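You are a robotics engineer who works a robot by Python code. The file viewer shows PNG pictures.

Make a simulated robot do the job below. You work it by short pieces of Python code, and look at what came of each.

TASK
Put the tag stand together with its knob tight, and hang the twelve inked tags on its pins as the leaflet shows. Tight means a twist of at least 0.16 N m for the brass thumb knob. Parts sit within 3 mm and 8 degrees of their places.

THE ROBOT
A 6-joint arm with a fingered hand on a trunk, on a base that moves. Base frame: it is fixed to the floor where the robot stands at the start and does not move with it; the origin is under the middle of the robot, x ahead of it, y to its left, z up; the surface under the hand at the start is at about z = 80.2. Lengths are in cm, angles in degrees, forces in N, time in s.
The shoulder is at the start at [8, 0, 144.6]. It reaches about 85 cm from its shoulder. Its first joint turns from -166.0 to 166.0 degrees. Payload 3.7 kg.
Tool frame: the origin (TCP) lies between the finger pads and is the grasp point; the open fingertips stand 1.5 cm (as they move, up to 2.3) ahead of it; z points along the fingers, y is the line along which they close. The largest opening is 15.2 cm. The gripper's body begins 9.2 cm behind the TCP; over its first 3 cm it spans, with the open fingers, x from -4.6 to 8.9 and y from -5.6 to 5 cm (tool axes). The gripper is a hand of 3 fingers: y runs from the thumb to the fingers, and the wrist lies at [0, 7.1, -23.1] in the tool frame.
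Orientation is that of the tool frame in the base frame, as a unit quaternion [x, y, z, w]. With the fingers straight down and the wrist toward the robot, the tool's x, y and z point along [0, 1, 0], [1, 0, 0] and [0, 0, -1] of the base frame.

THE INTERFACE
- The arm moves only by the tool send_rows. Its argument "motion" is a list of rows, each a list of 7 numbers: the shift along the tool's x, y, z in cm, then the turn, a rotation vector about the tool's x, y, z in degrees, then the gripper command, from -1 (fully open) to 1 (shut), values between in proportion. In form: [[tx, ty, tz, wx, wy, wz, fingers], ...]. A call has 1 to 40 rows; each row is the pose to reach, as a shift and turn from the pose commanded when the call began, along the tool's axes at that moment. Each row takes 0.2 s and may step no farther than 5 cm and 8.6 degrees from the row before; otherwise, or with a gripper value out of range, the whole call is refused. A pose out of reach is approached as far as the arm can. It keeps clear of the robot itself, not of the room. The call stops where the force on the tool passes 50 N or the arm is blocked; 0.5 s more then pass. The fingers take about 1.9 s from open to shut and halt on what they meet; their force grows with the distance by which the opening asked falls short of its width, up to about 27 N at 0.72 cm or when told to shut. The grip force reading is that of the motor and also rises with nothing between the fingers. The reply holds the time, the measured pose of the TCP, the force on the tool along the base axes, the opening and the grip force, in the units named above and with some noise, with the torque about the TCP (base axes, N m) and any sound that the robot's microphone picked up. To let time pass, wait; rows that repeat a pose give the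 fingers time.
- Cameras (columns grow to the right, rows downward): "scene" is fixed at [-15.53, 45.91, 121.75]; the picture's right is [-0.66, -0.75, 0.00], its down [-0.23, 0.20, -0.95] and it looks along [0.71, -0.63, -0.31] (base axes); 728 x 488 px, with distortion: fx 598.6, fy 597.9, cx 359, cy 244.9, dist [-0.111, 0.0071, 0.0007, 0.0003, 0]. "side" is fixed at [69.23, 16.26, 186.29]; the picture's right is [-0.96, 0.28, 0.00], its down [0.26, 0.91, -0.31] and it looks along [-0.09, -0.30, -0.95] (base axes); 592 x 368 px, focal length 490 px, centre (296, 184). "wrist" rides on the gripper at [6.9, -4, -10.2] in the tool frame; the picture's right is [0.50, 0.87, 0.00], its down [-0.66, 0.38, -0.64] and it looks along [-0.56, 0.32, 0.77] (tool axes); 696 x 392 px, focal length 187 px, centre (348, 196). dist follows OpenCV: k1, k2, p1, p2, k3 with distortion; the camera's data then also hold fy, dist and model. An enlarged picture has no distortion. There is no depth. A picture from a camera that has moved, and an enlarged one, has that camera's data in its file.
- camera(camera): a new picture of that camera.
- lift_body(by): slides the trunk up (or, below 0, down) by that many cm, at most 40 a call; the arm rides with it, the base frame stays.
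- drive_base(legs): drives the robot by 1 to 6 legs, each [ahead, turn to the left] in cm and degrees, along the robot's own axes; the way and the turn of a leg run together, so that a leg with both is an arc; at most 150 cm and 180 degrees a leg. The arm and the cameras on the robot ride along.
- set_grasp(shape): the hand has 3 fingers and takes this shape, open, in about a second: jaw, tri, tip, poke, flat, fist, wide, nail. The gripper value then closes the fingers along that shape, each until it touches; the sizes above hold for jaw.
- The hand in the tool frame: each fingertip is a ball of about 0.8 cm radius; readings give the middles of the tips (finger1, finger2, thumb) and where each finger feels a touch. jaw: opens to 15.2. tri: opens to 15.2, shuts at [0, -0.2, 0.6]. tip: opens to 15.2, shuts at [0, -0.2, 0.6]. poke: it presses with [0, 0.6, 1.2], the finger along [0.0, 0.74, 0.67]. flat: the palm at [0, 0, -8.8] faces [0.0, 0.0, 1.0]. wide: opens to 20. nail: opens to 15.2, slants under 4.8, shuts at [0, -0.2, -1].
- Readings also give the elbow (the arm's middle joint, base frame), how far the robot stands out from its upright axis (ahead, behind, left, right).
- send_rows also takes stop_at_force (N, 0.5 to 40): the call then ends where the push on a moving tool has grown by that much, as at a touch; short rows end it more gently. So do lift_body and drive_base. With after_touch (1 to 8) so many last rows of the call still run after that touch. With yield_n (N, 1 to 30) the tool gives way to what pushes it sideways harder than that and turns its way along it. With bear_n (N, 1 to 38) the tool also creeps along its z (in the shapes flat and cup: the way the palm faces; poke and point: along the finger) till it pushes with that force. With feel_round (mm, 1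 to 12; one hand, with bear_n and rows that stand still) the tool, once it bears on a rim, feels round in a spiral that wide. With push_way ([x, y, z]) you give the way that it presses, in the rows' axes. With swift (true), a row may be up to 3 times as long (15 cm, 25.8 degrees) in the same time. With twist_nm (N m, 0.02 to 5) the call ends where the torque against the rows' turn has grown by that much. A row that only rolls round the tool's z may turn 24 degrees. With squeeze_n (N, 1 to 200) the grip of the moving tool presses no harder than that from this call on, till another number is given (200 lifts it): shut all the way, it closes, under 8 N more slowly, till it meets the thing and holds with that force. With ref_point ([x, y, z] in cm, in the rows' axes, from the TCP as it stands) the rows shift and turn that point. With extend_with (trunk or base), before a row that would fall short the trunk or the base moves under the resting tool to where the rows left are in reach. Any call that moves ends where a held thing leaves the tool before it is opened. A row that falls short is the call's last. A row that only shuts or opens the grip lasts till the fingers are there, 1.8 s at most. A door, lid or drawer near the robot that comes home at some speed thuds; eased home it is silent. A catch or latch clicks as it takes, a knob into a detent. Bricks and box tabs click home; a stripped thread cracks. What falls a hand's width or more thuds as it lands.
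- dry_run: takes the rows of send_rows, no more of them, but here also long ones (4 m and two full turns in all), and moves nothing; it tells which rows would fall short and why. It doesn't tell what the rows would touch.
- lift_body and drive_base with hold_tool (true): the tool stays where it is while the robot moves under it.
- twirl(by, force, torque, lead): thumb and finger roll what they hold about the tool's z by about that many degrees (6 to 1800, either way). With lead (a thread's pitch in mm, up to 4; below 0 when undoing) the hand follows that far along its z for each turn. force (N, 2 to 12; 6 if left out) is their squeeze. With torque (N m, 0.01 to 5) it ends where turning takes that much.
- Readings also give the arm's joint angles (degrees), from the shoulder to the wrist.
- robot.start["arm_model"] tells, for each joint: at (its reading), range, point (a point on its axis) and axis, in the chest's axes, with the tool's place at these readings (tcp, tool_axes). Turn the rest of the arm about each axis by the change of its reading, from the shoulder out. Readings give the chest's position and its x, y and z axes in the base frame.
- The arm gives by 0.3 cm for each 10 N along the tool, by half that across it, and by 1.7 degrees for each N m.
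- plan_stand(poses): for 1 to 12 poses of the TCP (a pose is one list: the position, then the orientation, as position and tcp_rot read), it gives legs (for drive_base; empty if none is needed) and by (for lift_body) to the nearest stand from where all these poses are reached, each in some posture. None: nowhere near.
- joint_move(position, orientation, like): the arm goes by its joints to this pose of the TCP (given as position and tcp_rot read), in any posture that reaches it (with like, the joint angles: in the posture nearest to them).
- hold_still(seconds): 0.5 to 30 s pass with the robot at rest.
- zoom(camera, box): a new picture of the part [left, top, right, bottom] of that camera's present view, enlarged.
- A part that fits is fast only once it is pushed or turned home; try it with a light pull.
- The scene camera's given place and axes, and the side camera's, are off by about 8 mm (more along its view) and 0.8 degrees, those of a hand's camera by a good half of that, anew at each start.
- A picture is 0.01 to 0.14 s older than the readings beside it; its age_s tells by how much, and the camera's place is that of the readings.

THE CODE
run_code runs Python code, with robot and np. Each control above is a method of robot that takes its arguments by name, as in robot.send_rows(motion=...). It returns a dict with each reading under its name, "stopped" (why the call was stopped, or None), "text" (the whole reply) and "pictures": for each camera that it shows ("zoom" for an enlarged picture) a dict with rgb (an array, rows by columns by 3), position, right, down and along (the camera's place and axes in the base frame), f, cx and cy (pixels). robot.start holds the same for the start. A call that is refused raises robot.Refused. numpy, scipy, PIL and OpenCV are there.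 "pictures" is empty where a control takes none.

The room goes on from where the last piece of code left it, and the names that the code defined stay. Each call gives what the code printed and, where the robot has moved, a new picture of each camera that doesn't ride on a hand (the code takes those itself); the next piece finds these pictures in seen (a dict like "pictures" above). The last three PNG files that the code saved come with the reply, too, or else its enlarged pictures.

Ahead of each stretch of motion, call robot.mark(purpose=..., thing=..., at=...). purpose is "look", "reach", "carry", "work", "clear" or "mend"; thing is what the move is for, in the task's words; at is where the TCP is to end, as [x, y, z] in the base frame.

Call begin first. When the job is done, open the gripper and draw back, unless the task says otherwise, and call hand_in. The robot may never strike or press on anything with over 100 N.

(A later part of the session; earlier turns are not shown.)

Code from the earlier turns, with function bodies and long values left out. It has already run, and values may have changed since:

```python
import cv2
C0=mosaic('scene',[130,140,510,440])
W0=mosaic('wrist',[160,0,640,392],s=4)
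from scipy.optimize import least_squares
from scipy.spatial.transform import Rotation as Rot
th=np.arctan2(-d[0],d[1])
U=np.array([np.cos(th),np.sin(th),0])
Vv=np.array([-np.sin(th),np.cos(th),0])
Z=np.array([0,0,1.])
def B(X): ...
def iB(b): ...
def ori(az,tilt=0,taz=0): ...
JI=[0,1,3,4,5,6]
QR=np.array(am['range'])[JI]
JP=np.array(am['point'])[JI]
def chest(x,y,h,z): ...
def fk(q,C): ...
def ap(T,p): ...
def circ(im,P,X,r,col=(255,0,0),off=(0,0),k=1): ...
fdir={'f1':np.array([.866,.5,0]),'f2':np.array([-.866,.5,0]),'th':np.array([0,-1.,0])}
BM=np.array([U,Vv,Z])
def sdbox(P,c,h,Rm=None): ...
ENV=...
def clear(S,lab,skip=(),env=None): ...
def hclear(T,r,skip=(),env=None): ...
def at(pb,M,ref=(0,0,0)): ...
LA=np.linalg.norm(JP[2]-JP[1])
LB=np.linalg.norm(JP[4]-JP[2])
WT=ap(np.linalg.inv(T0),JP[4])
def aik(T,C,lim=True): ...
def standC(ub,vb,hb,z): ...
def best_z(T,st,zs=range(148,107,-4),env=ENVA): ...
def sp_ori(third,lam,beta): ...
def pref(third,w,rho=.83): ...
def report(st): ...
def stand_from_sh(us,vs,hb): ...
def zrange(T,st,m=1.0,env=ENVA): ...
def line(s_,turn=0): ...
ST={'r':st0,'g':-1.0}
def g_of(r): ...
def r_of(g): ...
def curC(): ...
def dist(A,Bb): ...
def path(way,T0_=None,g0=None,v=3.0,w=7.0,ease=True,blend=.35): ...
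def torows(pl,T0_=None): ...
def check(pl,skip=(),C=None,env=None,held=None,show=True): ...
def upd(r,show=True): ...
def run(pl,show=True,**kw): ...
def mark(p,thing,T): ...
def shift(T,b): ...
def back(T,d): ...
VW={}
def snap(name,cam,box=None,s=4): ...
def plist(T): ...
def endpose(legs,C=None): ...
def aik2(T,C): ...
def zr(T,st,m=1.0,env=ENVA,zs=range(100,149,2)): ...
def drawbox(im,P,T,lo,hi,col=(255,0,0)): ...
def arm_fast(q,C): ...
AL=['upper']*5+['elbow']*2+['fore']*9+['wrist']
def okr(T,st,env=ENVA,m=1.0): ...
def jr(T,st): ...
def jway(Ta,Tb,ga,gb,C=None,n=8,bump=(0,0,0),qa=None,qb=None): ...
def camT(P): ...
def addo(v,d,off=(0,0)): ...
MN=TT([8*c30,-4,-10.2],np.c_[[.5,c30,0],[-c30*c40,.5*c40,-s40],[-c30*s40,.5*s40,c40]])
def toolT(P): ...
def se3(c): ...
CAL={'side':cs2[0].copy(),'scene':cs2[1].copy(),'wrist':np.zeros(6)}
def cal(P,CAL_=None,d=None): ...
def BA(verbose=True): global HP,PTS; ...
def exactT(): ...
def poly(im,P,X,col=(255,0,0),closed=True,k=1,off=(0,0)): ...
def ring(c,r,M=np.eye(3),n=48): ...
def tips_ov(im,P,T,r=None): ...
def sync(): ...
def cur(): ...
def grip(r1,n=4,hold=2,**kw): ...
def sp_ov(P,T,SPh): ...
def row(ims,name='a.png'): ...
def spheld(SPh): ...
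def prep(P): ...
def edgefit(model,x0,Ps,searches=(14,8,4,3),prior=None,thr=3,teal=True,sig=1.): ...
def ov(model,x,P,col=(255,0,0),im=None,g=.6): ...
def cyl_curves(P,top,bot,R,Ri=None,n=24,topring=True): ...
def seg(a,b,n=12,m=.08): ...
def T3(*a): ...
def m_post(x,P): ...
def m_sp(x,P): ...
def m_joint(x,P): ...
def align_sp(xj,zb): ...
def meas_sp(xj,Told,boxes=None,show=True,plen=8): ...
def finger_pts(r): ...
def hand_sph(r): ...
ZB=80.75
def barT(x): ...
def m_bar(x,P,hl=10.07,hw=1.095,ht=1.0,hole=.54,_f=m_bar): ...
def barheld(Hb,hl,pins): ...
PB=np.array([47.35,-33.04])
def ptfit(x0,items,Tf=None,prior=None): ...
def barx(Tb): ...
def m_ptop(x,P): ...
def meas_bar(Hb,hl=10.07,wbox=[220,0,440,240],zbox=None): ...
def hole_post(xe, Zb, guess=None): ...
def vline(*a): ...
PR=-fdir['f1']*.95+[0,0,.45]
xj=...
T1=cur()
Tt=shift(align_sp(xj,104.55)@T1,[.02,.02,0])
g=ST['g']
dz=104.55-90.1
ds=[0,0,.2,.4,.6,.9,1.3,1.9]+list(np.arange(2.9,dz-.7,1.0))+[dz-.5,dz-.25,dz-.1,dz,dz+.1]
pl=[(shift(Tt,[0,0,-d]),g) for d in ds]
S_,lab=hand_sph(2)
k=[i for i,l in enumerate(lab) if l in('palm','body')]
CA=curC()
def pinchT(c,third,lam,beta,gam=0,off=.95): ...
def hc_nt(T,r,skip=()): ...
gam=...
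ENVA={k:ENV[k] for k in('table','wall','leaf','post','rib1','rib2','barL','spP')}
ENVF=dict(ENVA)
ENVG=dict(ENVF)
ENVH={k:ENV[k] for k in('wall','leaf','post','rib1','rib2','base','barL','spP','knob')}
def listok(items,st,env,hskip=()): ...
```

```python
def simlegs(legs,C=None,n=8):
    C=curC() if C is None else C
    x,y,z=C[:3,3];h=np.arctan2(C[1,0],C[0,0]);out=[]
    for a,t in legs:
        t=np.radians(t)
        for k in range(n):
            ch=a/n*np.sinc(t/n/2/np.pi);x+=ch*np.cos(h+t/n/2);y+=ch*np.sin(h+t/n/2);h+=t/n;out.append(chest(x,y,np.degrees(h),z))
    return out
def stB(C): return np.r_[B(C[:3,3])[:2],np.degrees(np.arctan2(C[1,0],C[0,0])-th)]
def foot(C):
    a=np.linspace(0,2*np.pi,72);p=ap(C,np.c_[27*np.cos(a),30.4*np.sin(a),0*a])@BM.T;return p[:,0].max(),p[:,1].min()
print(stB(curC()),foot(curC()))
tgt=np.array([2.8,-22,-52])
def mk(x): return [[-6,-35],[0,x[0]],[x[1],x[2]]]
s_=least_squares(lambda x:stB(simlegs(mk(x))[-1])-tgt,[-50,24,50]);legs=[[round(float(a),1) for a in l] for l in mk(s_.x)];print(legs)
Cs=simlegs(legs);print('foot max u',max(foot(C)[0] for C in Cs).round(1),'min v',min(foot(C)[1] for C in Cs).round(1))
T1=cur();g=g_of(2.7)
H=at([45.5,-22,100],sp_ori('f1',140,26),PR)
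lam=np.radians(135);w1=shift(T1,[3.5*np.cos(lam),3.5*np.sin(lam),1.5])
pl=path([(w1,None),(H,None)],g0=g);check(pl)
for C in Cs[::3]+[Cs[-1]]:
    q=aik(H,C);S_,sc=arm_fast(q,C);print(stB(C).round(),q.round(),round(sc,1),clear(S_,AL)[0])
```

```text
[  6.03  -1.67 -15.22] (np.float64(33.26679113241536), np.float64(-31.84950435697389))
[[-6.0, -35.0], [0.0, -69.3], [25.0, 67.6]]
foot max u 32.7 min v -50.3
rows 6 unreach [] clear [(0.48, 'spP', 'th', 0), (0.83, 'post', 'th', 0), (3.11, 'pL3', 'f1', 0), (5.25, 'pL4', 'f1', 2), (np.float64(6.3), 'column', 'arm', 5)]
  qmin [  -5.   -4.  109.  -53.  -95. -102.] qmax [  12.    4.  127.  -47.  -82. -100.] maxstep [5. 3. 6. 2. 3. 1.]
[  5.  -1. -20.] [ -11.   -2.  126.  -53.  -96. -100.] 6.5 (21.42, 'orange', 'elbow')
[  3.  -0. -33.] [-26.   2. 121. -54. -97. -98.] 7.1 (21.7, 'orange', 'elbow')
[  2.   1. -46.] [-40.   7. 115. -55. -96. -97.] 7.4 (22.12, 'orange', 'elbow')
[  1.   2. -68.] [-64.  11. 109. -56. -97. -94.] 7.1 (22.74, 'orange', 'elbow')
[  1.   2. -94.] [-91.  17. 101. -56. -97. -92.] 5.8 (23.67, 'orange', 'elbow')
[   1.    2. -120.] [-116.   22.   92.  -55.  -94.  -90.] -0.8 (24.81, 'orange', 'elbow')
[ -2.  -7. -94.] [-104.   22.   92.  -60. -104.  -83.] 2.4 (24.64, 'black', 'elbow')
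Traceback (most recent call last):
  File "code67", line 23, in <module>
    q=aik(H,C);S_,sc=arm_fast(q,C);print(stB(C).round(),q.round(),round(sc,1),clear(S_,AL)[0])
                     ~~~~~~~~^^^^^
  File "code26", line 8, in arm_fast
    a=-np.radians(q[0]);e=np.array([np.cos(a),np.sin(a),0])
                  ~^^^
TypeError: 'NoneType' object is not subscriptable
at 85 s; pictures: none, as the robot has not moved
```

```python
def mk(x): return [[-5,-30],[0,x[0]],[x[1],0],[0,x[2]]]
s_=least_squares(lambda x:stB(simlegs(mk(x))[-1])-tgt,[-40,24,35]);legs=[[round(float(a),1) for a in l] for l in mk(s_.x)];print(legs)
Cs=simlegs(legs);print('foot max u',max(foot(C)[0] for C in Cs).round(1),'min v',min(foot(C)[1] for C in Cs).round(1))
for nm,H in(('a',at([47,-21,99],sp_ori('f1',160,26),PR)),('b',at([47,-21,99],sp_ori('f1',175,30),PR)),('c',at([50,-21,97],sp_ori('f1',170,30),PR))):
    qs=[aik(H,C) for C in Cs]
    if any(q is None for q in qs):print(nm,'fails',[i for i,q in enumerate(qs) if q is None]);continue
    qs=np.array(qs);print(nm,qs.min(0).round(),qs.max(0).round(),qs[-1].round(),min(arm_fast(q,C)[1] for q,C in zip(qs,Cs)).round(1),min(clear(arm_fast(q,C)[0],AL)[0] for q,C in zip(qs,Cs)))
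    check(path([(w1,None),(H,None)],g0=g))
```

```text
[[-5.0, -30.0], [0.0, -42.2], [22.8, 0.0], [0.0, 35.4]]
foot max u 33.2 min v -50.3
a [-119.   -7.   99.  -62. -109. -114.] [ -4.  16. 128. -38. -78. -83.] [ -85.    9.  110.  -62. -109.  -86.] -0.5 (17.56, 'wall', 'upper')
rows 7 unreach [] clear [(0.46, 'spP', 'th', 0), (0.81, 'post', 'th', 0), (3.09, 'pL3', 'f1', 0), (np.float64(4.6), 'column', 'arm', 6), (4.82, 'pL4', 'f1', 2)]
  qmin [   2.   -8.  109.  -47.  -84. -115.] qmax [  12.    4.  129.  -37.  -77. -101.] maxstep [2. 3. 6. 3. 2. 3.]
b [-117.  -12.  109.  -57.  -93. -131.] [  8.   8. 130. -18. -61. -90.] [-83.   0. 118. -57. -93. -91.] 0.7 (17.56, 'wall', 'upper')
rows 9 unreach [] clear [(0.47, 'spP', 'th', 0), (0.83, 'post', 'th', 0), (np.float64(2.0), 'column', 'arm', 8), (3.11, 'pL3', 'f1', 0), (4.82, 'pL4', 'f1', 3)]
  qmin [  10.  -13.  109.  -47.  -84. -133.] qmax [  13.    4.  131.  -17.  -61. -101.] maxstep [1. 3. 6. 6. 4. 6.]
c [-116.   -8.   97.  -58.  -93. -118.] [  1.  13. 122. -30. -62. -83.] [-82.   5. 107. -58. -93. -84.] 0.3 (17.56, 'wall', 'upper')
rows 8 unreach [] clear [(0.48, 'spP', 'th', 0), (0.84, 'post', 'th', 0), (3.12, 'pL3', 'f1', 0), (3.78, 'barL', 'f1', 5), (3.97, 'pL4', 'f1', 3)]
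  qmin [   6.   -9.  110.  -47.  -84. -120.] qmax [  12.    4.  123.  -29.  -61. -101.] maxstep [2. 3. 6. 4. 5. 4.]
at 85 s; pictures: none, as the robot has not moved
```

```python
def arm_fast(q,C):
    a=-np.radians(q[0]);e=np.array([np.cos(a),np.sin(a),0])
    def dv(t):t=np.radians(t);return e*np.cos(t)+Z*np.sin(t)
    sh=JP[1];el=sh+LA*dv(q[1]-84.13);wr=el+LB*dv(q[1]+q[2]-97.65);f=dv(q[1]+q[2]-90);fo=wr-17.79*f
    P=np.array([sh+(el-sh)*t for t in(0,.25,.5,.75,1)]+[fo-6*f,fo-3*f]+[fo+(wr-fo)*t for t in np.linspace(0,1,10)])
    Rr=np.array([6.5]*5+[5.4,5.2]+[4.3]+[4.1]*8+[4.4])
    sc=float((sdbox(P[1:],np.array([-14.5,0,-40]),np.array([7,13,80]))-Rr[1:]).min())
    return np.c_[ap(C,P),Rr],sc
def mk(x): return [[-5.5,-35],[0,x[0]],[x[1],0],[14,x[2]]]
s_=least_squares(lambda x:stB(simlegs(mk(x))[-1])-tgt,[-45,12,45]);legs=[[round(float(a),1) for a in l] for l in mk(s_.x)];print(legs)
Cs=simlegs(legs);print('foot max u',max(foot(C)[0] for C in Cs).round(1),'min v',min(foot(C)[1] for C in Cs).round(1))
H=at([49,-21,98],sp_ori('f1',168,29),PR)
qs=[aik(H,C) for C in Cs];ok=all(q is not None for q in qs)
if ok:
    qs=np.array(qs);sc=min(arm_fast(q,C)[1] for q,C in zip(qs,Cs));print(qs.min(0).round(),qs.max(0).round(),qs[-1].round(),sc)
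    pl=path([(w1,None),(H,None)],g0=g);o,bad=check(pl)
    if not bad and sc>2:
        mark('clear','second spacer',H)
        run([(T1,g),(T1,g)]+pl)
        mark('reach','short bar',iB([78.3,-44.4,81.5]))
        r=upd(robot.drive_base(legs=legs,hold_tool=True));print(stB(curC()),dist(cur(),H))
```

```text
[[-5.5, -35.0], [0.0, -50.4], [10.2, 0.0], [14.0, 48.6]]
foot max u 32.8 min v -50.3
[-108.   -8.   98.  -59.  -97. -118.] [ -1.  14. 125. -31. -66. -86.] [-83.   6. 110. -59. -97. -86.] 5.313891115416105
rows 8 unreach [] clear [(0.47, 'spP', 'th', 0), (0.82, 'post', 'th', 0), (3.1, 'pL3', 'f1', 0), (4.4, 'pL4', 'f1', 3), (4.61, 'barL', 'f1', 4)]
  qmin [   5.   -9.  109.  -47.  -84. -119.] qmax [  12.    4.  126.  -30.  -65. -101.] maxstep [2. 3. 6. 4. 4. 4.]
t 88.0 B [ 47.82 -20.69  97.83] F [-0.2  -0.36 -0.2 ] open 3.83 gf 0.1 q [4.9, -9.3, 0.0, 125.9, -30.5, -65.4, -119.0] zc 141.91 ["joints allow a turn about the tool's z of: [70.0, -30.0]", 'stops so far: 1']
t 110.3 B [ 48.03 -19.91  97.84] F [-0.69  0.5  -1.  ] open 3.83 gf 0.1 q [-83.0, 6.4, 0.0, 108.5, -58.6, -96.7, -86.0] zc 141.97 ['stops so far: 1']
[  2.56 -21.75 -51.9 ] (np.float64(1.0198996706836803), np.float64(1.2970279433588405))
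at 110 s; pictures: scene, side
```

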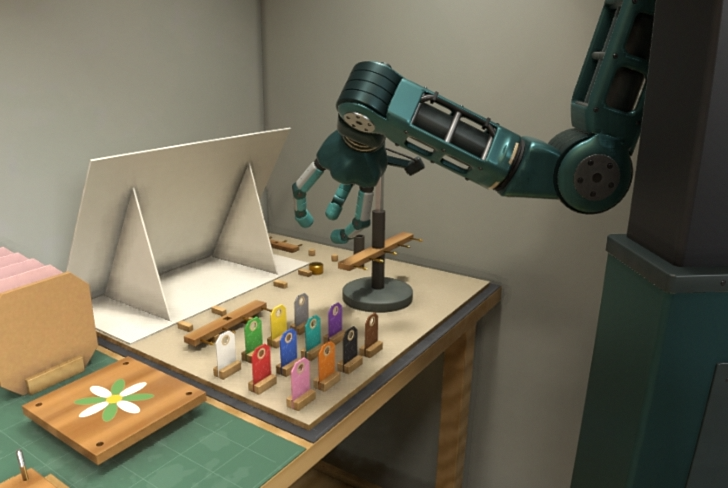

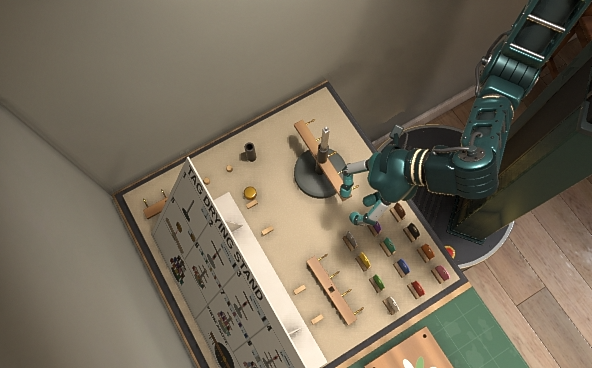

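```python
W=snap('W12','wrist',[100,0,600,300],2);P=cal(W);im=gam(W['rgb'],.8)
for n,X in PTS.items():
    if (X-P['position'])@P['along']>2 and n not in('sp2','sp3','hL') and n[0]!='L':circ(im,P,X,.25)
row([im])
CR=curC()
def aikb(T,C,pos,lim=False):
    q=aik(T,C,False)
    if q is None:return None
    if pos:
        w=lambda a:(a+180)%360-180
        q=q.copy();q[3]=w(q[3]+180);q[4]=-q[4];q[5]=w(q[5]+180)
    if lim and ((q<QR[:,0]+2)|(q>QR[:,1]-2)).any():return None
    return q
def checkq(qs,C,r=2.6,skip=(),held=None,env=None):
    worst={}
    for i,q in enumerate(qs):
        Ci=C[i] if isinstance(C,list) else C
        T=fk(q,Ci)[0];S,sc=arm_fast(q,Ci);res_=hclear(T,r,skip,env)[:3]+clear(S,AL,env=env)[:2]+[(round(sc,1),'column','arm')]
        if held is not None:
            S=held.copy();S[:,:3]=ap(T,S[:,:3]);res_+=clear(S,['held']*len(S),skip,env)[:2]
        for d,n,l in res_:
            k=(n,l[:2] if l[-1].isdigit() else l)
            if k not in worst or d<worst[k][0]:worst[k]=(d,i)
    o=sorted([(v[0],k[0],k[1],v[1]) for k,v in worst.items()])[:5];qs=np.array(qs)
    lim=((qs<QR[:,0]+1)|(qs>QR[:,1]-1)).any(1)
    print(len(qs),'clear',o,'limits',np.where(lim)[0].tolist(),'\n   q',qs.min(0).round(),qs.max(0).round());return o
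def Cz(z,C=None): C=(curC() if C is None else C).copy();C[2,3]=z;return C
for z in(122,121,119):
  for lam,beta in((181,32),(182,35)):
    G=pinchT([78.3,-44.4,81.45],'th',lam,beta);q=aikb(G,Cz(z),True)
    if q is not None:print(z,lam,beta,q.round(),clear(arm_fast(q,Cz(z))[0],AL)[:2],hc_nt(G,2.6))
```

```text
Traceback (most recent call last):
  File "code70", line 2, in <module>
    W=snap('W12','wrist',[100,0,600,300],2);P=cal(W);im=gam(W['rgb'],.8)
                                                        ~~~^^^^^^^^^^^^^
TypeError: 'int' object is not callable
at 110 s; pictures: 451_zoom.png, 452_zoom.png, 453_zoom.png
```

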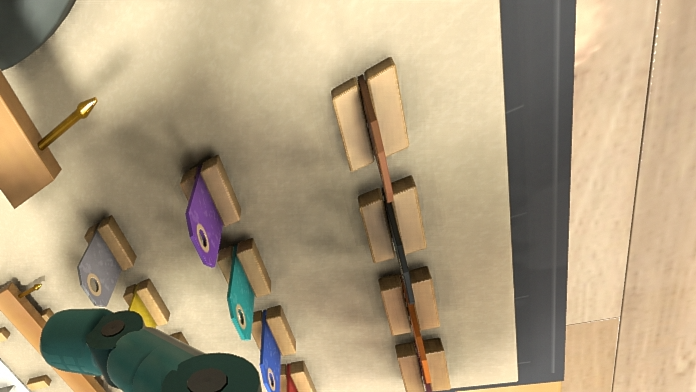

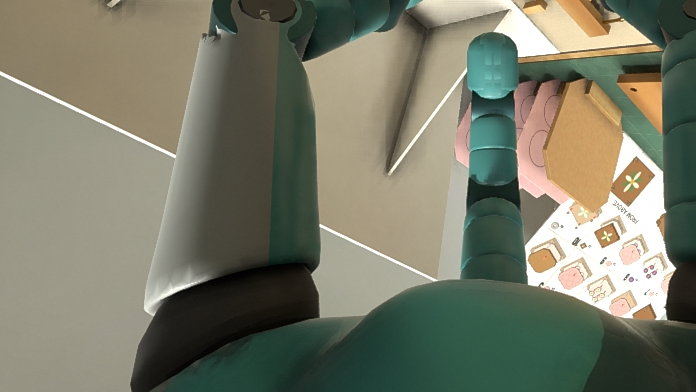

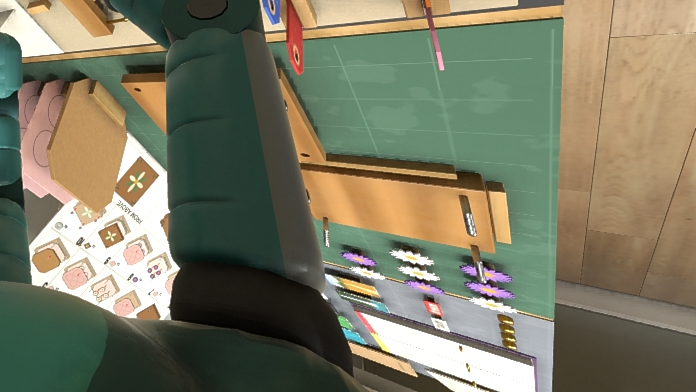

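```python
def gam(im,g=.6): return np.uint8(255*(im/255.)**g)
W=VW['W12'];P=cal(W);im=gam(W['rgb'],.8)
for n,X in PTS.items():
    if (X-P['position'])@P['along']>2 and n not in('sp2','sp3','hL') and n[0]!='L':circ(im,P,X,.25)
row([im[:420]])
CR=curC()
def aikb(T,C,pos,lim=False):
    q=aik(T,C,False)
    if q is None:return None
    if pos:
        w=lambda a:(a+180)%360-180
        q=q.copy();q[3]=w(q[3]+180);q[4]=-q[4];q[5]=w(q[5]+180)
    if lim and ((q<QR[:,0]+2)|(q>QR[:,1]-2)).any():return None
    return q
def checkq(qs,C,r=2.6,skip=(),held=None,env=None):
    worst={}
    for i,q in enumerate(qs):
        Ci=C[i] if isinstance(C,list) else C
        T=fk(q,Ci)[0];S,sc=arm_fast(q,Ci);res_=hclear(T,r,skip,env)[:3]+clear(S,AL,env=env)[:2]+[(round(sc,1),'column','arm')]
        if held is not None:
            S=held.copy();S[:,:3]=ap(T,S[:,:3]);res_+=clear(S,['held']*len(S),skip,env)[:2]
        for d,n,l in res_:
            k=(n,l[:2] if l[-1].isdigit() else l)
            if k not in worst or d<worst[k][0]:worst[k]=(d,i)
    o=sorted([(v[0],k[0],k[1],v[1]) for k,v in worst.items()])[:5];qs=np.array(qs)
    lim=((qs<QR[:,0]+1)|(qs>QR[:,1]-1)).any(1)
    print(len(qs),'clear',o,'limits',np.where(lim)[0].tolist(),'\n   q',qs.min(0).round(),qs.max(0).round());return o
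def Cz(z,C=None): C=(curC() if C is None else C).copy();C[2,3]=z;return C
print('fk vs reading',dist(fk(np.array(ST['r']['joint angles'])[JI],CR)[0],cur()))
for z in(122,121,119):
  for lam,beta in((181,32),(182,35)):
    G=pinchT([78.3,-44.4,81.45],'th',lam,beta);q=aikb(G,Cz(z),True)
    if q is not None:print(z,lam,beta,q.round(),clear(arm_fast(q,Cz(z))[0],AL)[:2],hc_nt(G,2.6))
```

```text
fk vs reading (np.float64(0.14770821792324493), np.float64(0.09660576091387217))
122 181 32 [ -34.   58.   20. -112.   19.  -73.] [(2.21, 'post', 'fore'), (3.81, 'spP', 'fore')] ([(0.47, 'wall', 'cam'), (0.78, 'leafbase', 'f26')], 1.33)
122 182 35 [ -34.   54.   26. -108.   20.  -76.] [(2.71, 'post', 'fore'), (3.25, 'spP', 'fore')] ([(0.43, 'wall', 'cam'), (0.67, 'leafbase', 'f26')], 1.24)
121 181 32 [ -34.   55.   28. -125.   21.  -59.] [(2.26, 'post', 'fore'), (2.95, 'spP', 'fore')] ([(0.47, 'wall', 'cam'), (0.78, 'leafbase', 'f26')], 1.33)
121 182 35 [ -34.   53.   32. -118.   22.  -66.] [(2.72, 'post', 'fore'), (2.79, 'spP', 'fore')] ([(0.43, 'wall', 'cam'), (0.67, 'leafbase', 'f26')], 1.24)
119 181 32 [ -34.   54.   37. -136.   26.  -47.] [(2.18, 'spP', 'fore'), (2.28, 'post', 'fore')] ([(0.47, 'wall', 'cam'), (0.78, 'leafbase', 'f26')], 1.33)
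119 182 35 [ -34.   51.   40. -129.   25.  -53.] [(2.41, 'spP', 'fore'), (2.72, 'post', 'fore')] ([(0.43, 'wall', 'cam'), (0.67, 'leafbase', 'f26')], 1.24)
at 110 s; pictures: a.png
```

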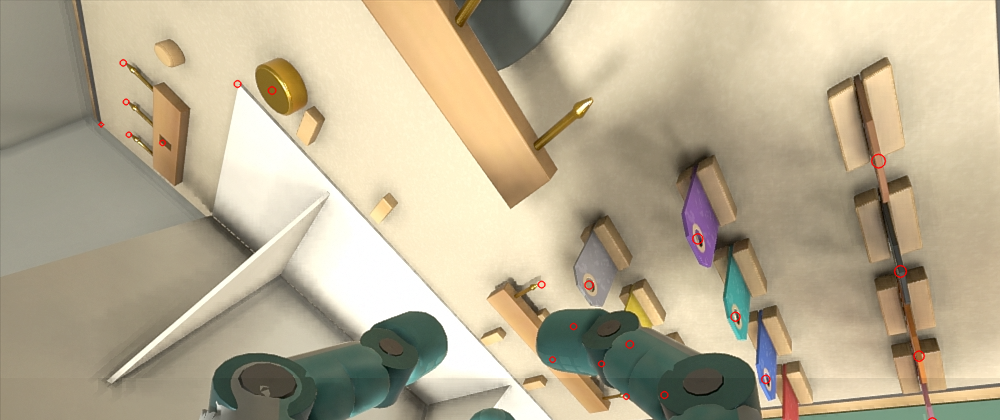

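```python
ZT=120.5;dzT=CR[2,3]-ZT
G=pinchT([78.3,-44.35,81.45],'th',181,33)
P0=pinchT([67,-43.6,88.5],'th',184,38);P1=shift(P0,[0,0,dzT])
qn=np.array(ST['r']['joint angles'])[JI];q1=aikb(P1,CR,True);print(qn,q1.round())
def lin(a,b,n=30):return [a+(b-a)*t for t in np.linspace(0,1,n)]
checkq(lin(qn,q1),CR)
print([B(fk(q,CR)[0][:3,3]).round().tolist() for q in lin(qn,q1,8)])
checkq([q1]*8,[Cz(z) for z in np.linspace(CR[2,3],ZT,8)])
pl=path([(shift(G,[-2.5,.2,3.2]),None),(shift(G,[-.6,0,2]),None)],P0,g_of(2.6),v=2)+path([(G,None)],shift(G,[-.6,0,2]),g_of(2.6),v=1)
checkq([aikb(T,Cz(ZT),True) for T,g in pl],Cz(ZT),skip=['table'])
```

```text
[-83.    6.4 108.5 -58.6 -96.7 -86. ] [ -29.   29.   93. -145.   51.  -29.]
30 clear [(1.12, 'wall', 'cam', 29), (3.7, 'leaf', 'f2', 28), (3.96, 'post', 'cam', 4), (4.65, 'wall', 'wrist', 29), (5.25, 'leaf', 'f1', 26)] limits [] 
   q [ -83.    6.   93. -145.  -97.  -86.] [-29.  29. 108. -59.  51. -29.]
[[48.0, -20.0, 98.0], [58.0, -25.0, 106.0], [64.0, -28.0, 116.0], [68.0, -29.0, 123.0], [70.0, -29.0, 125.0], [72.0, -31.0, 123.0], [71.0, -36.0, 117.0], [67.0, -44.0, 111.0]]
8 clear [(1.12, 'wall', 'cam', 0), (2.72, 'leaf', 'th', 2), (4.24, 'leaf', 'f2', 0), (4.65, 'wall', 'wrist', 0), (4.83, 'pL0', 'fore', 7)] limits [] 
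   q [ -29.   29.   93. -145.   51.  -29.] [ -29.   29.   93. -145.   51.  -29.]
12 clear [(0.27, 'leafbase', 'f2', 11), (0.52, 'wall', 'cam', 7), (2.33, 'post', 'fore', 11), (2.49, 'spP', 'fore', 9), (2.81, 'leaf', 'palm', 7)] limits [] 
   q [ -34.   30.   33. -148.   22.  -56.] [ -30.   54.   90. -127.   50.  -30.]
at 110 s; pictures: none, as the robot has not moved
```

```python
P0=pinchT([66.5,-42.9,88.5],'th',184,38);P1=shift(P0,[0,0,dzT]);q1=aikb(P1,CR,True)
def jrows(qa,qb,C,ga,gb,v=3.6,w=7.2,Tb=None,bump=None):
    ts=np.linspace(0,1,200);Ts=[fk(qa+(qb-qa)*t,C)[0] for t in ts]
    if bump is not None:Ts=[shift(T,np.array(bump)*np.sin(np.pi*t)) for T,t in zip(Ts,ts)]
    d=np.r_[0,np.cumsum([max(dist(a,b)[0]/v,dist(a,b)[1]/w) for a,b in zip(Ts,Ts[1:])])]
    n=int(np.ceil(d[-1]+1.5));sp=np.ones(n);sp[0]=.5;sp[-1]=.35;sp[-2]=.7;tt=np.cumsum(sp)/sp.sum()*d[-1]
    out=[(Ts[min(199,int(np.searchsorted(d,t-1e-9)))],ga+(gb-ga)*t/d[-1]) for t in tt]
    if Tb is not None:out[-1]=(Tb,gb)
    return out,[qa+(qb-qa)*ts[min(199,int(np.searchsorted(d,t-1e-9)))] for t in tt]
pl,qs=jrows(qn,q1,CR,ST['g'],ST['g'],Tb=P1);print(len(pl));checkq(qs,CR)
d=robot.dry_run(motion=torows(pl));print(d['text'])
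k=next(i for i,q in enumerate(qs) if q[4]>24)+1
if 'every row' in d['text']:
    r=run(pl[:k]);print(qs[k-1].round())
    if r['joint angles'][5]>10 and not r['stopped']:
        run(pl[k:]);print(dist(cur(),P1))
```

```text
22
22 clear [(1.82, 'wall', 'cam', 21), (4.04, 'post', 'cam', 3), (4.14, 'leaf', 'f2', 19), (4.56, 'leaf', 'th', 21), (4.94, 'leaf', 'f1', 18)] limits [] 
   q [ -82.    7.   95. -146.  -94.  -85.] [-30.  28. 108. -60.  51. -28.]
every row is in reach
fingertips at the last pose, as now bent (base frame): [[76.0, -26.3, 109.8], [74.4, -21.9, 109.8], [78.2, -23.1, 112.3]]
t 114.4 B [ 70.88 -35.96 117.1 ] F [-0.13  0.66  0.6 ] open 3.83 gf 0.1 q [-37.0, 25.0, 0.0, 96.6, -134.8, 31.0, -36.1] zc 142.02 ["joints allow a turn about the tool's z of: [10.0, -30.0]", 'stops so far: 1']
[ -37.   25.   97. -135.   31.  -36.]
t 115.8 B [ 67.08 -42.89 111.1 ] F [-0.07  0.12  0.2 ] open 3.83 gf 0.0 q [-29.7, 28.3, 0.0, 94.6, -145.9, 51.6, -28.8] zc 141.96 ["joints allow a turn about the tool's z of: [10.0, -10.0]", 'stops so far: 1']
(np.float64(0.11638227918782829), np.float64(0.5399520748523776))
at 116 s; pictures: scene, side
```

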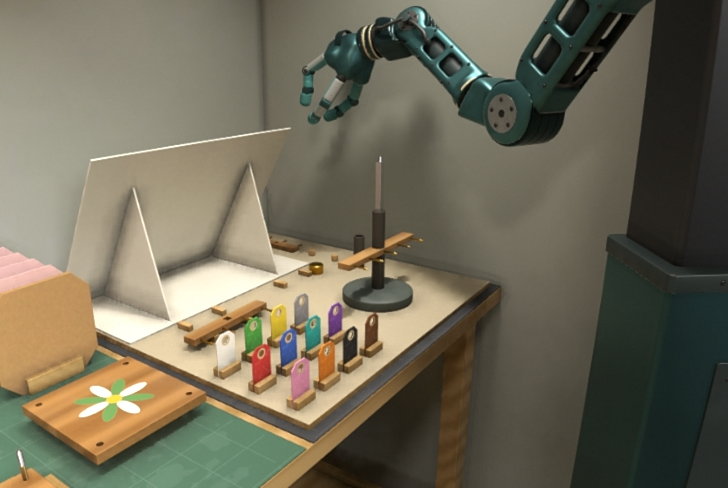

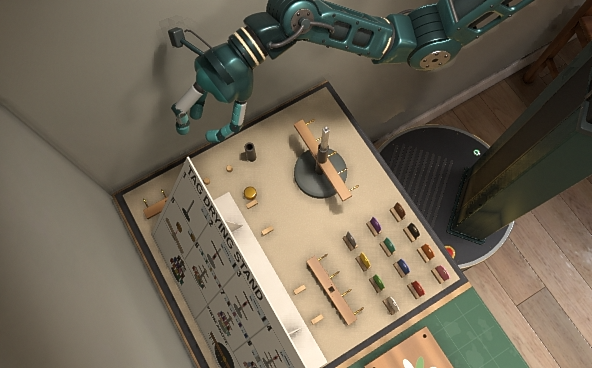

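```python
o=checkq([aikb(cur(),CR,True)]*8,[Cz(z) for z in np.linspace(CR[2,3],ZT,8)])
r=upd(robot.lift_body(by=-round(float(curC()[2,3]-ZT),1)))
pre=shift(G,[-.8,.25,2.2])
pl=path([(shift(G,[-3,.6,3.4]),None),(pre,None)],v=2)
o=checkq([aikb(T,curC(),True) for T,g in pl],curC(),r=2.7)
if not r['stopped'] and o[0][0]>.5:
    r=run(pl,stop_at_force=6)
    W=snap('W13','wrist',[200,40,520,300],3);S=snap('S13','side',[130,130,250,240],5);C=snap('C13','scene',[250,180,350,265],6)
    xs0=np.r_[80.05,-44.42,81.93,0,0,90]
    mS=lambda x,P:m_bar(x,P,5.65)
    im=ov(mS,xs0,W,g=.8);tips_ov(im,cal(W),cur())
    row([im,np.vstack([ov(mS,xs0,S,g=.8)[:400],ov(mS,xs0,C,g=.8)[100:]])])
```

```text
8 clear [(1.82, 'wall', 'cam', 0), (2.28, 'leaf', 'th', 2), (4.47, 'sp1', 'f1', 7), (4.82, 'table', 'elbow', 7), (4.95, 'sp2', 'f1', 7)] limits [] 
   q [ -30.   28.   95. -146.   52.  -29.] [ -30.   28.   95. -146.   52.  -29.]
t 118.6 B [ 67.14 -42.74  89.71] F [ 0.34  0.11 -0.7 ] open 3.83 gf 0.1 q [-29.8, 28.3, 0.0, 94.7, -146.0, 51.7, -28.5] zc 120.73 ['stops so far: 1']
8 clear [(0.77, 'wall', 'cam', 7), (1.3, 'table', 'f2', 7), (1.48, 'leafbase', 'f2', 7), (2.38, 'post', 'fore', 7), (2.45, 'spP', 'fore', 5)] limits [] 
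   q [ -35.   30.   46. -149.   29.  -41.] [ -30.   50.   92. -141.   50.  -29.]
t 123.9 B [ 77.78 -44.27  84.49] F [ 0.26 -0.18  0.5 ] open 3.83 gf 0.1 q [-34.4, 48.7, 0.0, 46.8, -141.4, 28.6, -40.6] zc 120.73 ["joints allow a turn about the tool's z of: [10.0, -40.0]", 'stops so far: 1']
at 124 s; pictures: scene, side, a.png
```

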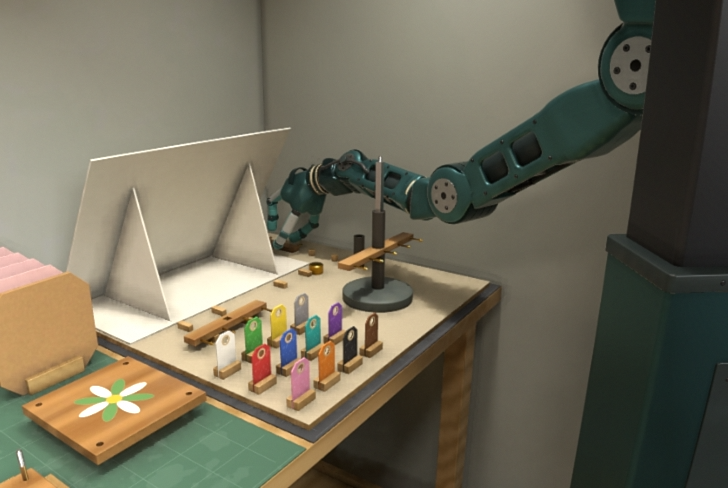

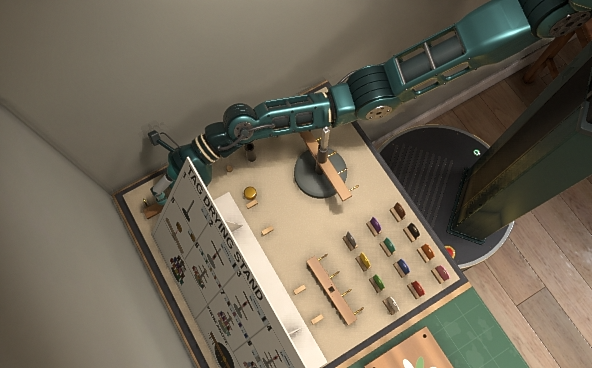

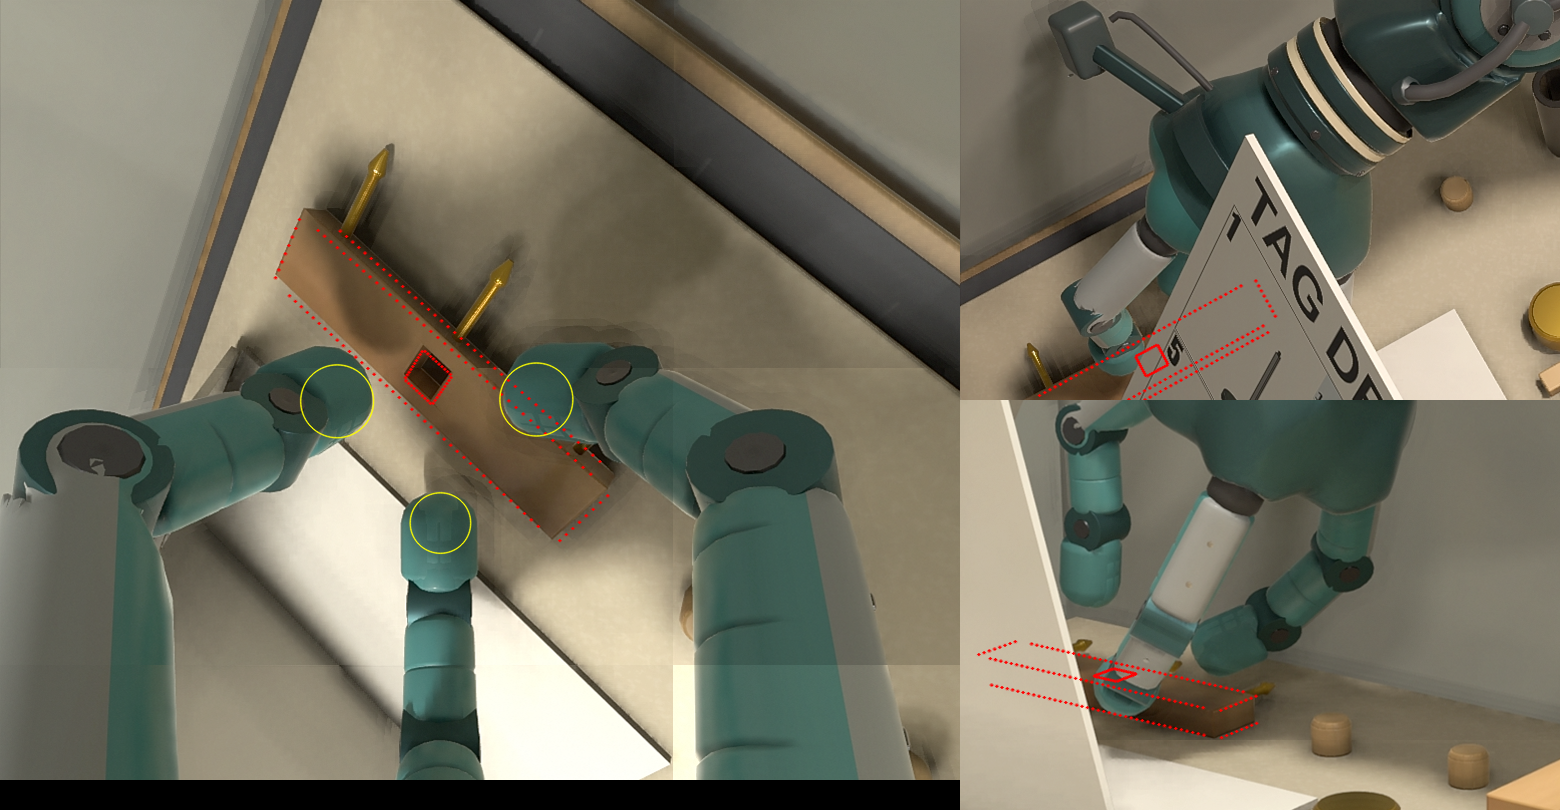

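```python
xs1,info=edgefit(lambda x,P:m_bar(x[:6],P,x[6]),np.r_[xs0,5.65],[W,C],searches=(7,4,3),prior=[.3,.3,.1,.3,.3,3,.3]);print(xs1,info)
G=pinchT([xs1[0]-1.7,xs1[1]+.03,xs1[2]-.48],'th',181,33)
pl=path([(shift(G,[0,.08,1.0]),None),(G,None)],v=.5,ease=False)
o=checkq([aikb(T,curC(),True) for T,g in pl],curC(),r=2.7,skip=['table'])
r=run(pl,stop_at_force=2.5);print(B(cur()[:3,3]-G[:3,3]))
if abs(cur()[2,3]-G[2,3])<.25:
    r=grip(1.3,n=5,hold=1,squeeze_n=18)
W=snap('W14','wrist',[240,70,450,250],4);C=snap('C14','scene',[250,200,330,265],6)
xs2,info=edgefit(lambda x,P:m_bar(x[:6],P,xs1[6]),xs1[:6],[W,C],searches=(10,6,4,3),prior=[.3,.3,.3,5,5,5]);print(xs2,info)
mS=lambda x,P:m_bar(x,P,xs1[6])
row([ov(mS,xs2,W,g=.7),ov(mS,xs2,C,g=.7)])
```

```text
[ 80.16 -44.5   81.9    0.     0.02  88.78   5.61] (210, 211, 0.5)
6 clear [(0.28, 'leafbase', 'f2', 5), (0.39, 'wall', 'cam', 5), (2.3, 'post', 'fore', 2), (2.45, 'spP', 'fore', 0), (2.78, 'leaf', 'palm', 2)] limits [] 
   q [ -34.   50.   29. -139.   21.  -61.] [ -34.   55.   44. -123.   27.  -44.]
t 124.8 B [ 77.84 -44.24  84.46] F [-0.18 -0.68 -0.3 ] open 3.83 gf 0.1 q [-34.5, 48.9, 0.0, 46.2, -141.1, 28.3, -41.0] zc 120.73 ["joints allow a turn about the tool's z of: [10.0, -40.0]", 'stops so far: 1', "stopped in row 2: the force on the tool changed by as much as was asked; the commanded pose now lies on the row's line, as far along as the tool got"]
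[-1.08  0.32  2.05]
[ 80.09 -44.41  81.92   0.11   0.27  88.96] (198, 203, 0.41)
at 125 s; pictures: scene, side, a.png
```

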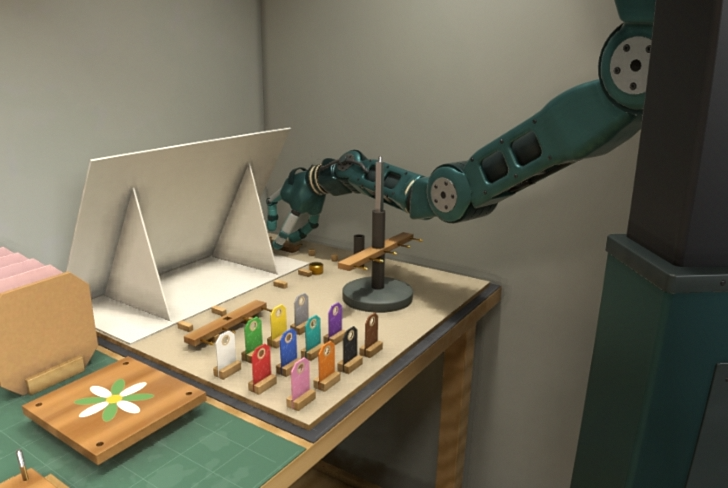

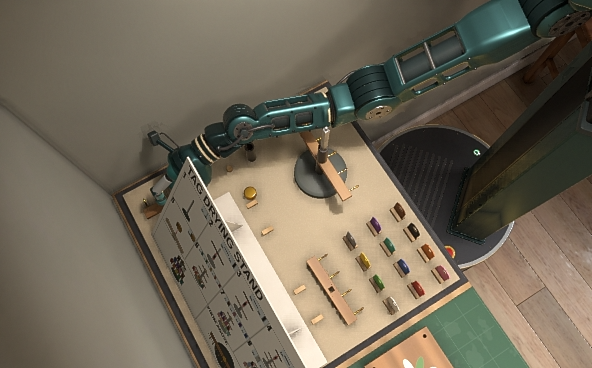

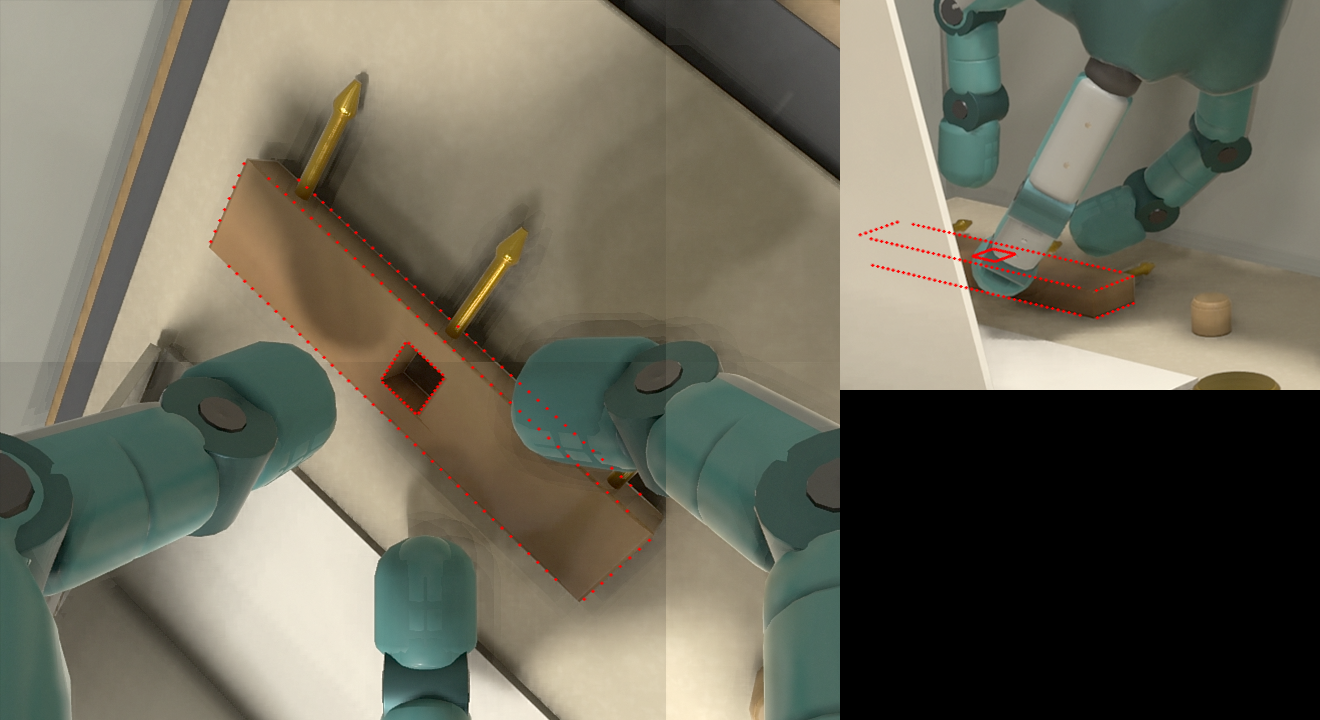

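```python
S=snap('S14','side',[135,120,195,170],6);Pc=cal(S);Tn=cur()
k=3;im=cv2.resize(gam(S['rgb'],.7),None,fx=k,fy=k,interpolation=cv2.INTER_CUBIC)
Pk=dict(Pc);Pk['f']*=k;Pk['cx']=(Pk['cx']+.5)*k-.5;Pk['cy']=(Pk['cy']+.5)*k-.5
def cambox(T,h=1.05,d=1.1):
    E=T@MN;E=E.copy();E[:3,3]=ap(T,MN[:3,3]+CAL['wrist'][:3]*0);return E,[-h,-h,-d-h],[h,h,-d+h]
E,lo,hi=cambox(Tn);drawbox(im,Pk,E,lo,hi)
cs=np.array([[x,y,z] for x in(lo[0],hi[0]) for y in(lo[1],hi[1]) for z in(lo[2],hi[2])]);print('camera box v',(ap(E,cs)@Vv).min(),'tool x extent',ap(np.linalg.inv(Tn)@E,cs)[:,0].max())
im2=C0['rgb'].copy();E0,_,_=cambox(toolT(W0));drawbox(im2,cal(C0),E0,lo,hi)
row([im,cv2.resize(im2[130:400,880:1120],None,fx=3,fy=3,interpolation=cv2.INTER_CUBIC)])
```

```text
camera box v -53.50022057088895 tool x extent 9.346629234189702
at 125 s; pictures: a.png
```

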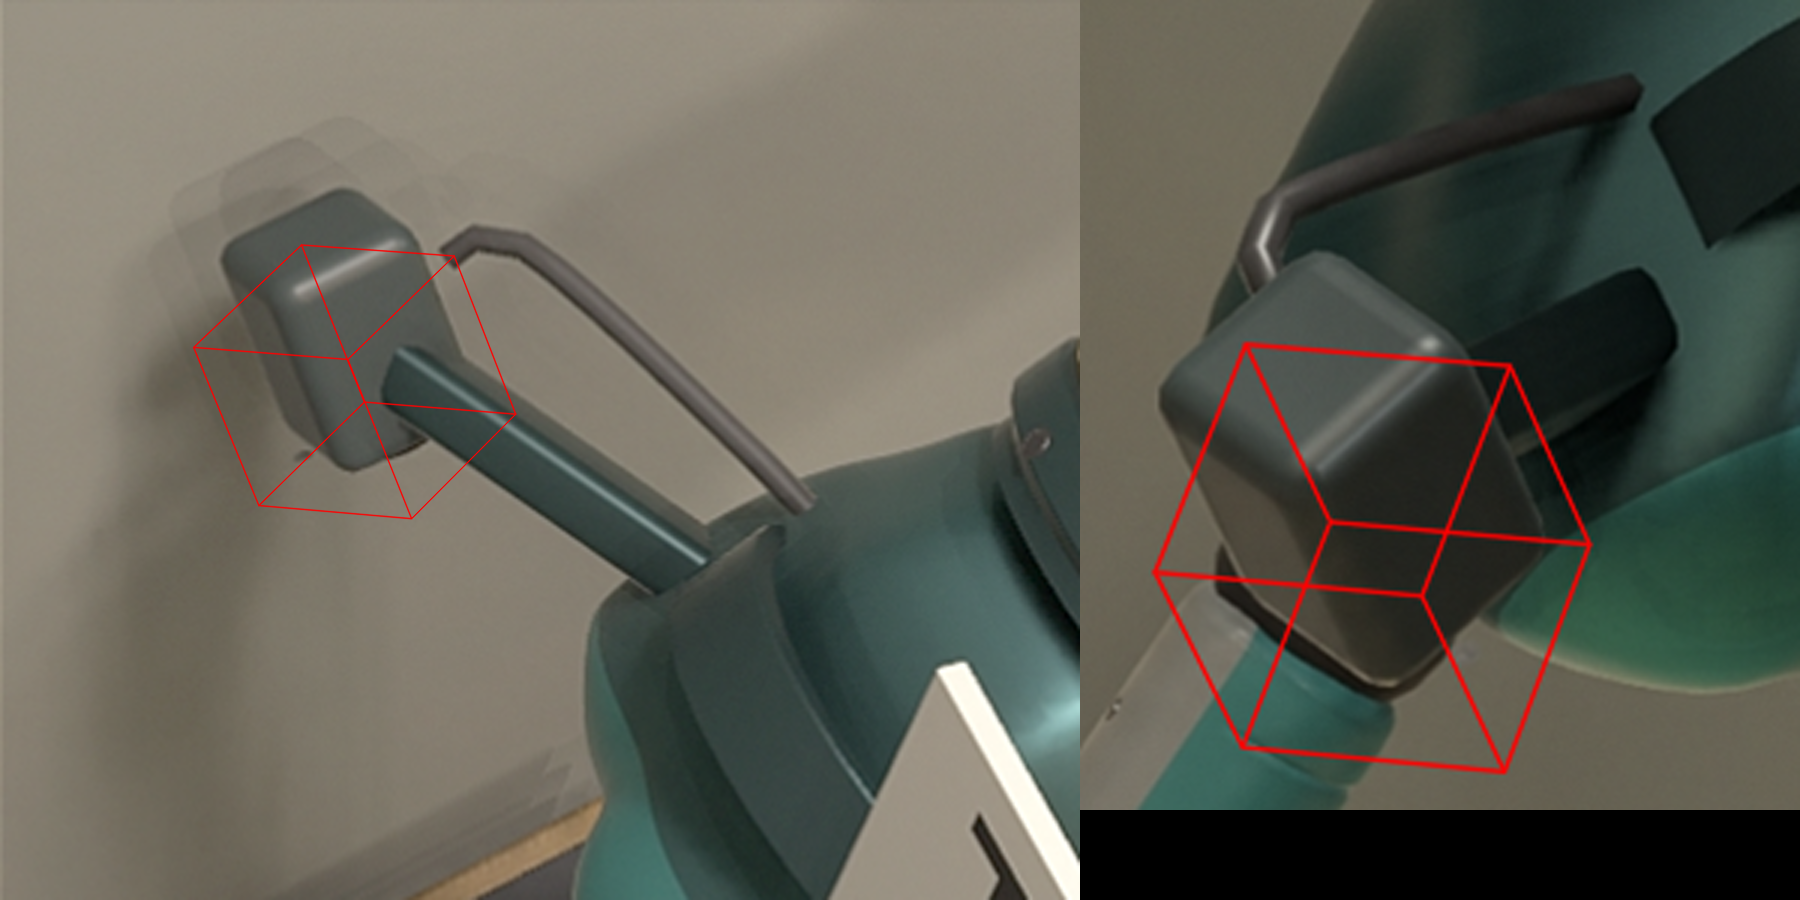

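```python
ENV['wall']=('b',[0,-63.5,100],[200,10,200])
G=pinchT([xs2[0]-1.65,xs2[1]+.22,xs2[2]-.45],'th',181,31.5,3)
pl=path([(shift(G,[-.3,.1,1.5]),None),(shift(G,[0,0,.7]),None),(G,None)],v=.5,ease=False)
o=checkq([aikb(T,curC(),True) for T,g in pl],curC(),r=2.7,skip=['table']);print([round(hclear(T,2.7,env={'wall':ENV['wall']})[0][0],2) for T in[cur()]+[a for a,_ in pl]])
r=run(pl,stop_at_force=4);print(B(cur()[:3,3]-G[:3,3]))
if abs(cur()[2,3]-G[2,3])<.25:
    r=grip(1.3,n=5,hold=1,squeeze_n=18)
W=snap('W14','wrist',[240,70,450,250],4);C=snap('C14','scene',[250,200,330,265],6)
xs3,info=edgefit(mS,xs2[:6],[W,C],searches=(14,8,4,3),prior=[.3,.3,.3,5,5,5]);print(xs3,info)
row([ov(mS,xs3,W,g=.7),ov(mS,xs3,C,g=.7)])
```

```text
6 clear [(0.01, 'leafbase', 'f2', 5), (0.55, 'wall', 'cam', 0), (1.46, 'post', 'fore', 2), (1.96, 'spP', 'fore', 1), (2.04, 'leaf', 'palm', 2)] limits [] 
   q [ -36.   50.   31. -142.   21.  -54.] [ -35.   55.   44. -133.   27.  -42.]
[0.25, 0.55, 0.83, 0.91, 0.86, 0.85, 0.85]
t 125.7 B [ 77.88 -44.13  84.35] F [ 0.48 -0.13  0.8 ] open 3.83 gf 0.1 q [-34.7, 49.0, 0.0, 46.2, -142.3, 28.3, -40.5] zc 120.73 ["joints allow a turn about the tool's z of: [10.0, -40.0]", 'stops so far: 1', "stopped in row 2: the force on the tool changed by as much as was asked; the commanded pose now lies on the row's line, as far along as the tool got"]
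[-1.   -0.01  1.96]
[ 80.15 -44.42  81.91  -0.11   0.4   89.01] (187, 193, 0.43)
at 126 s; pictures: scene, side, a.png
```

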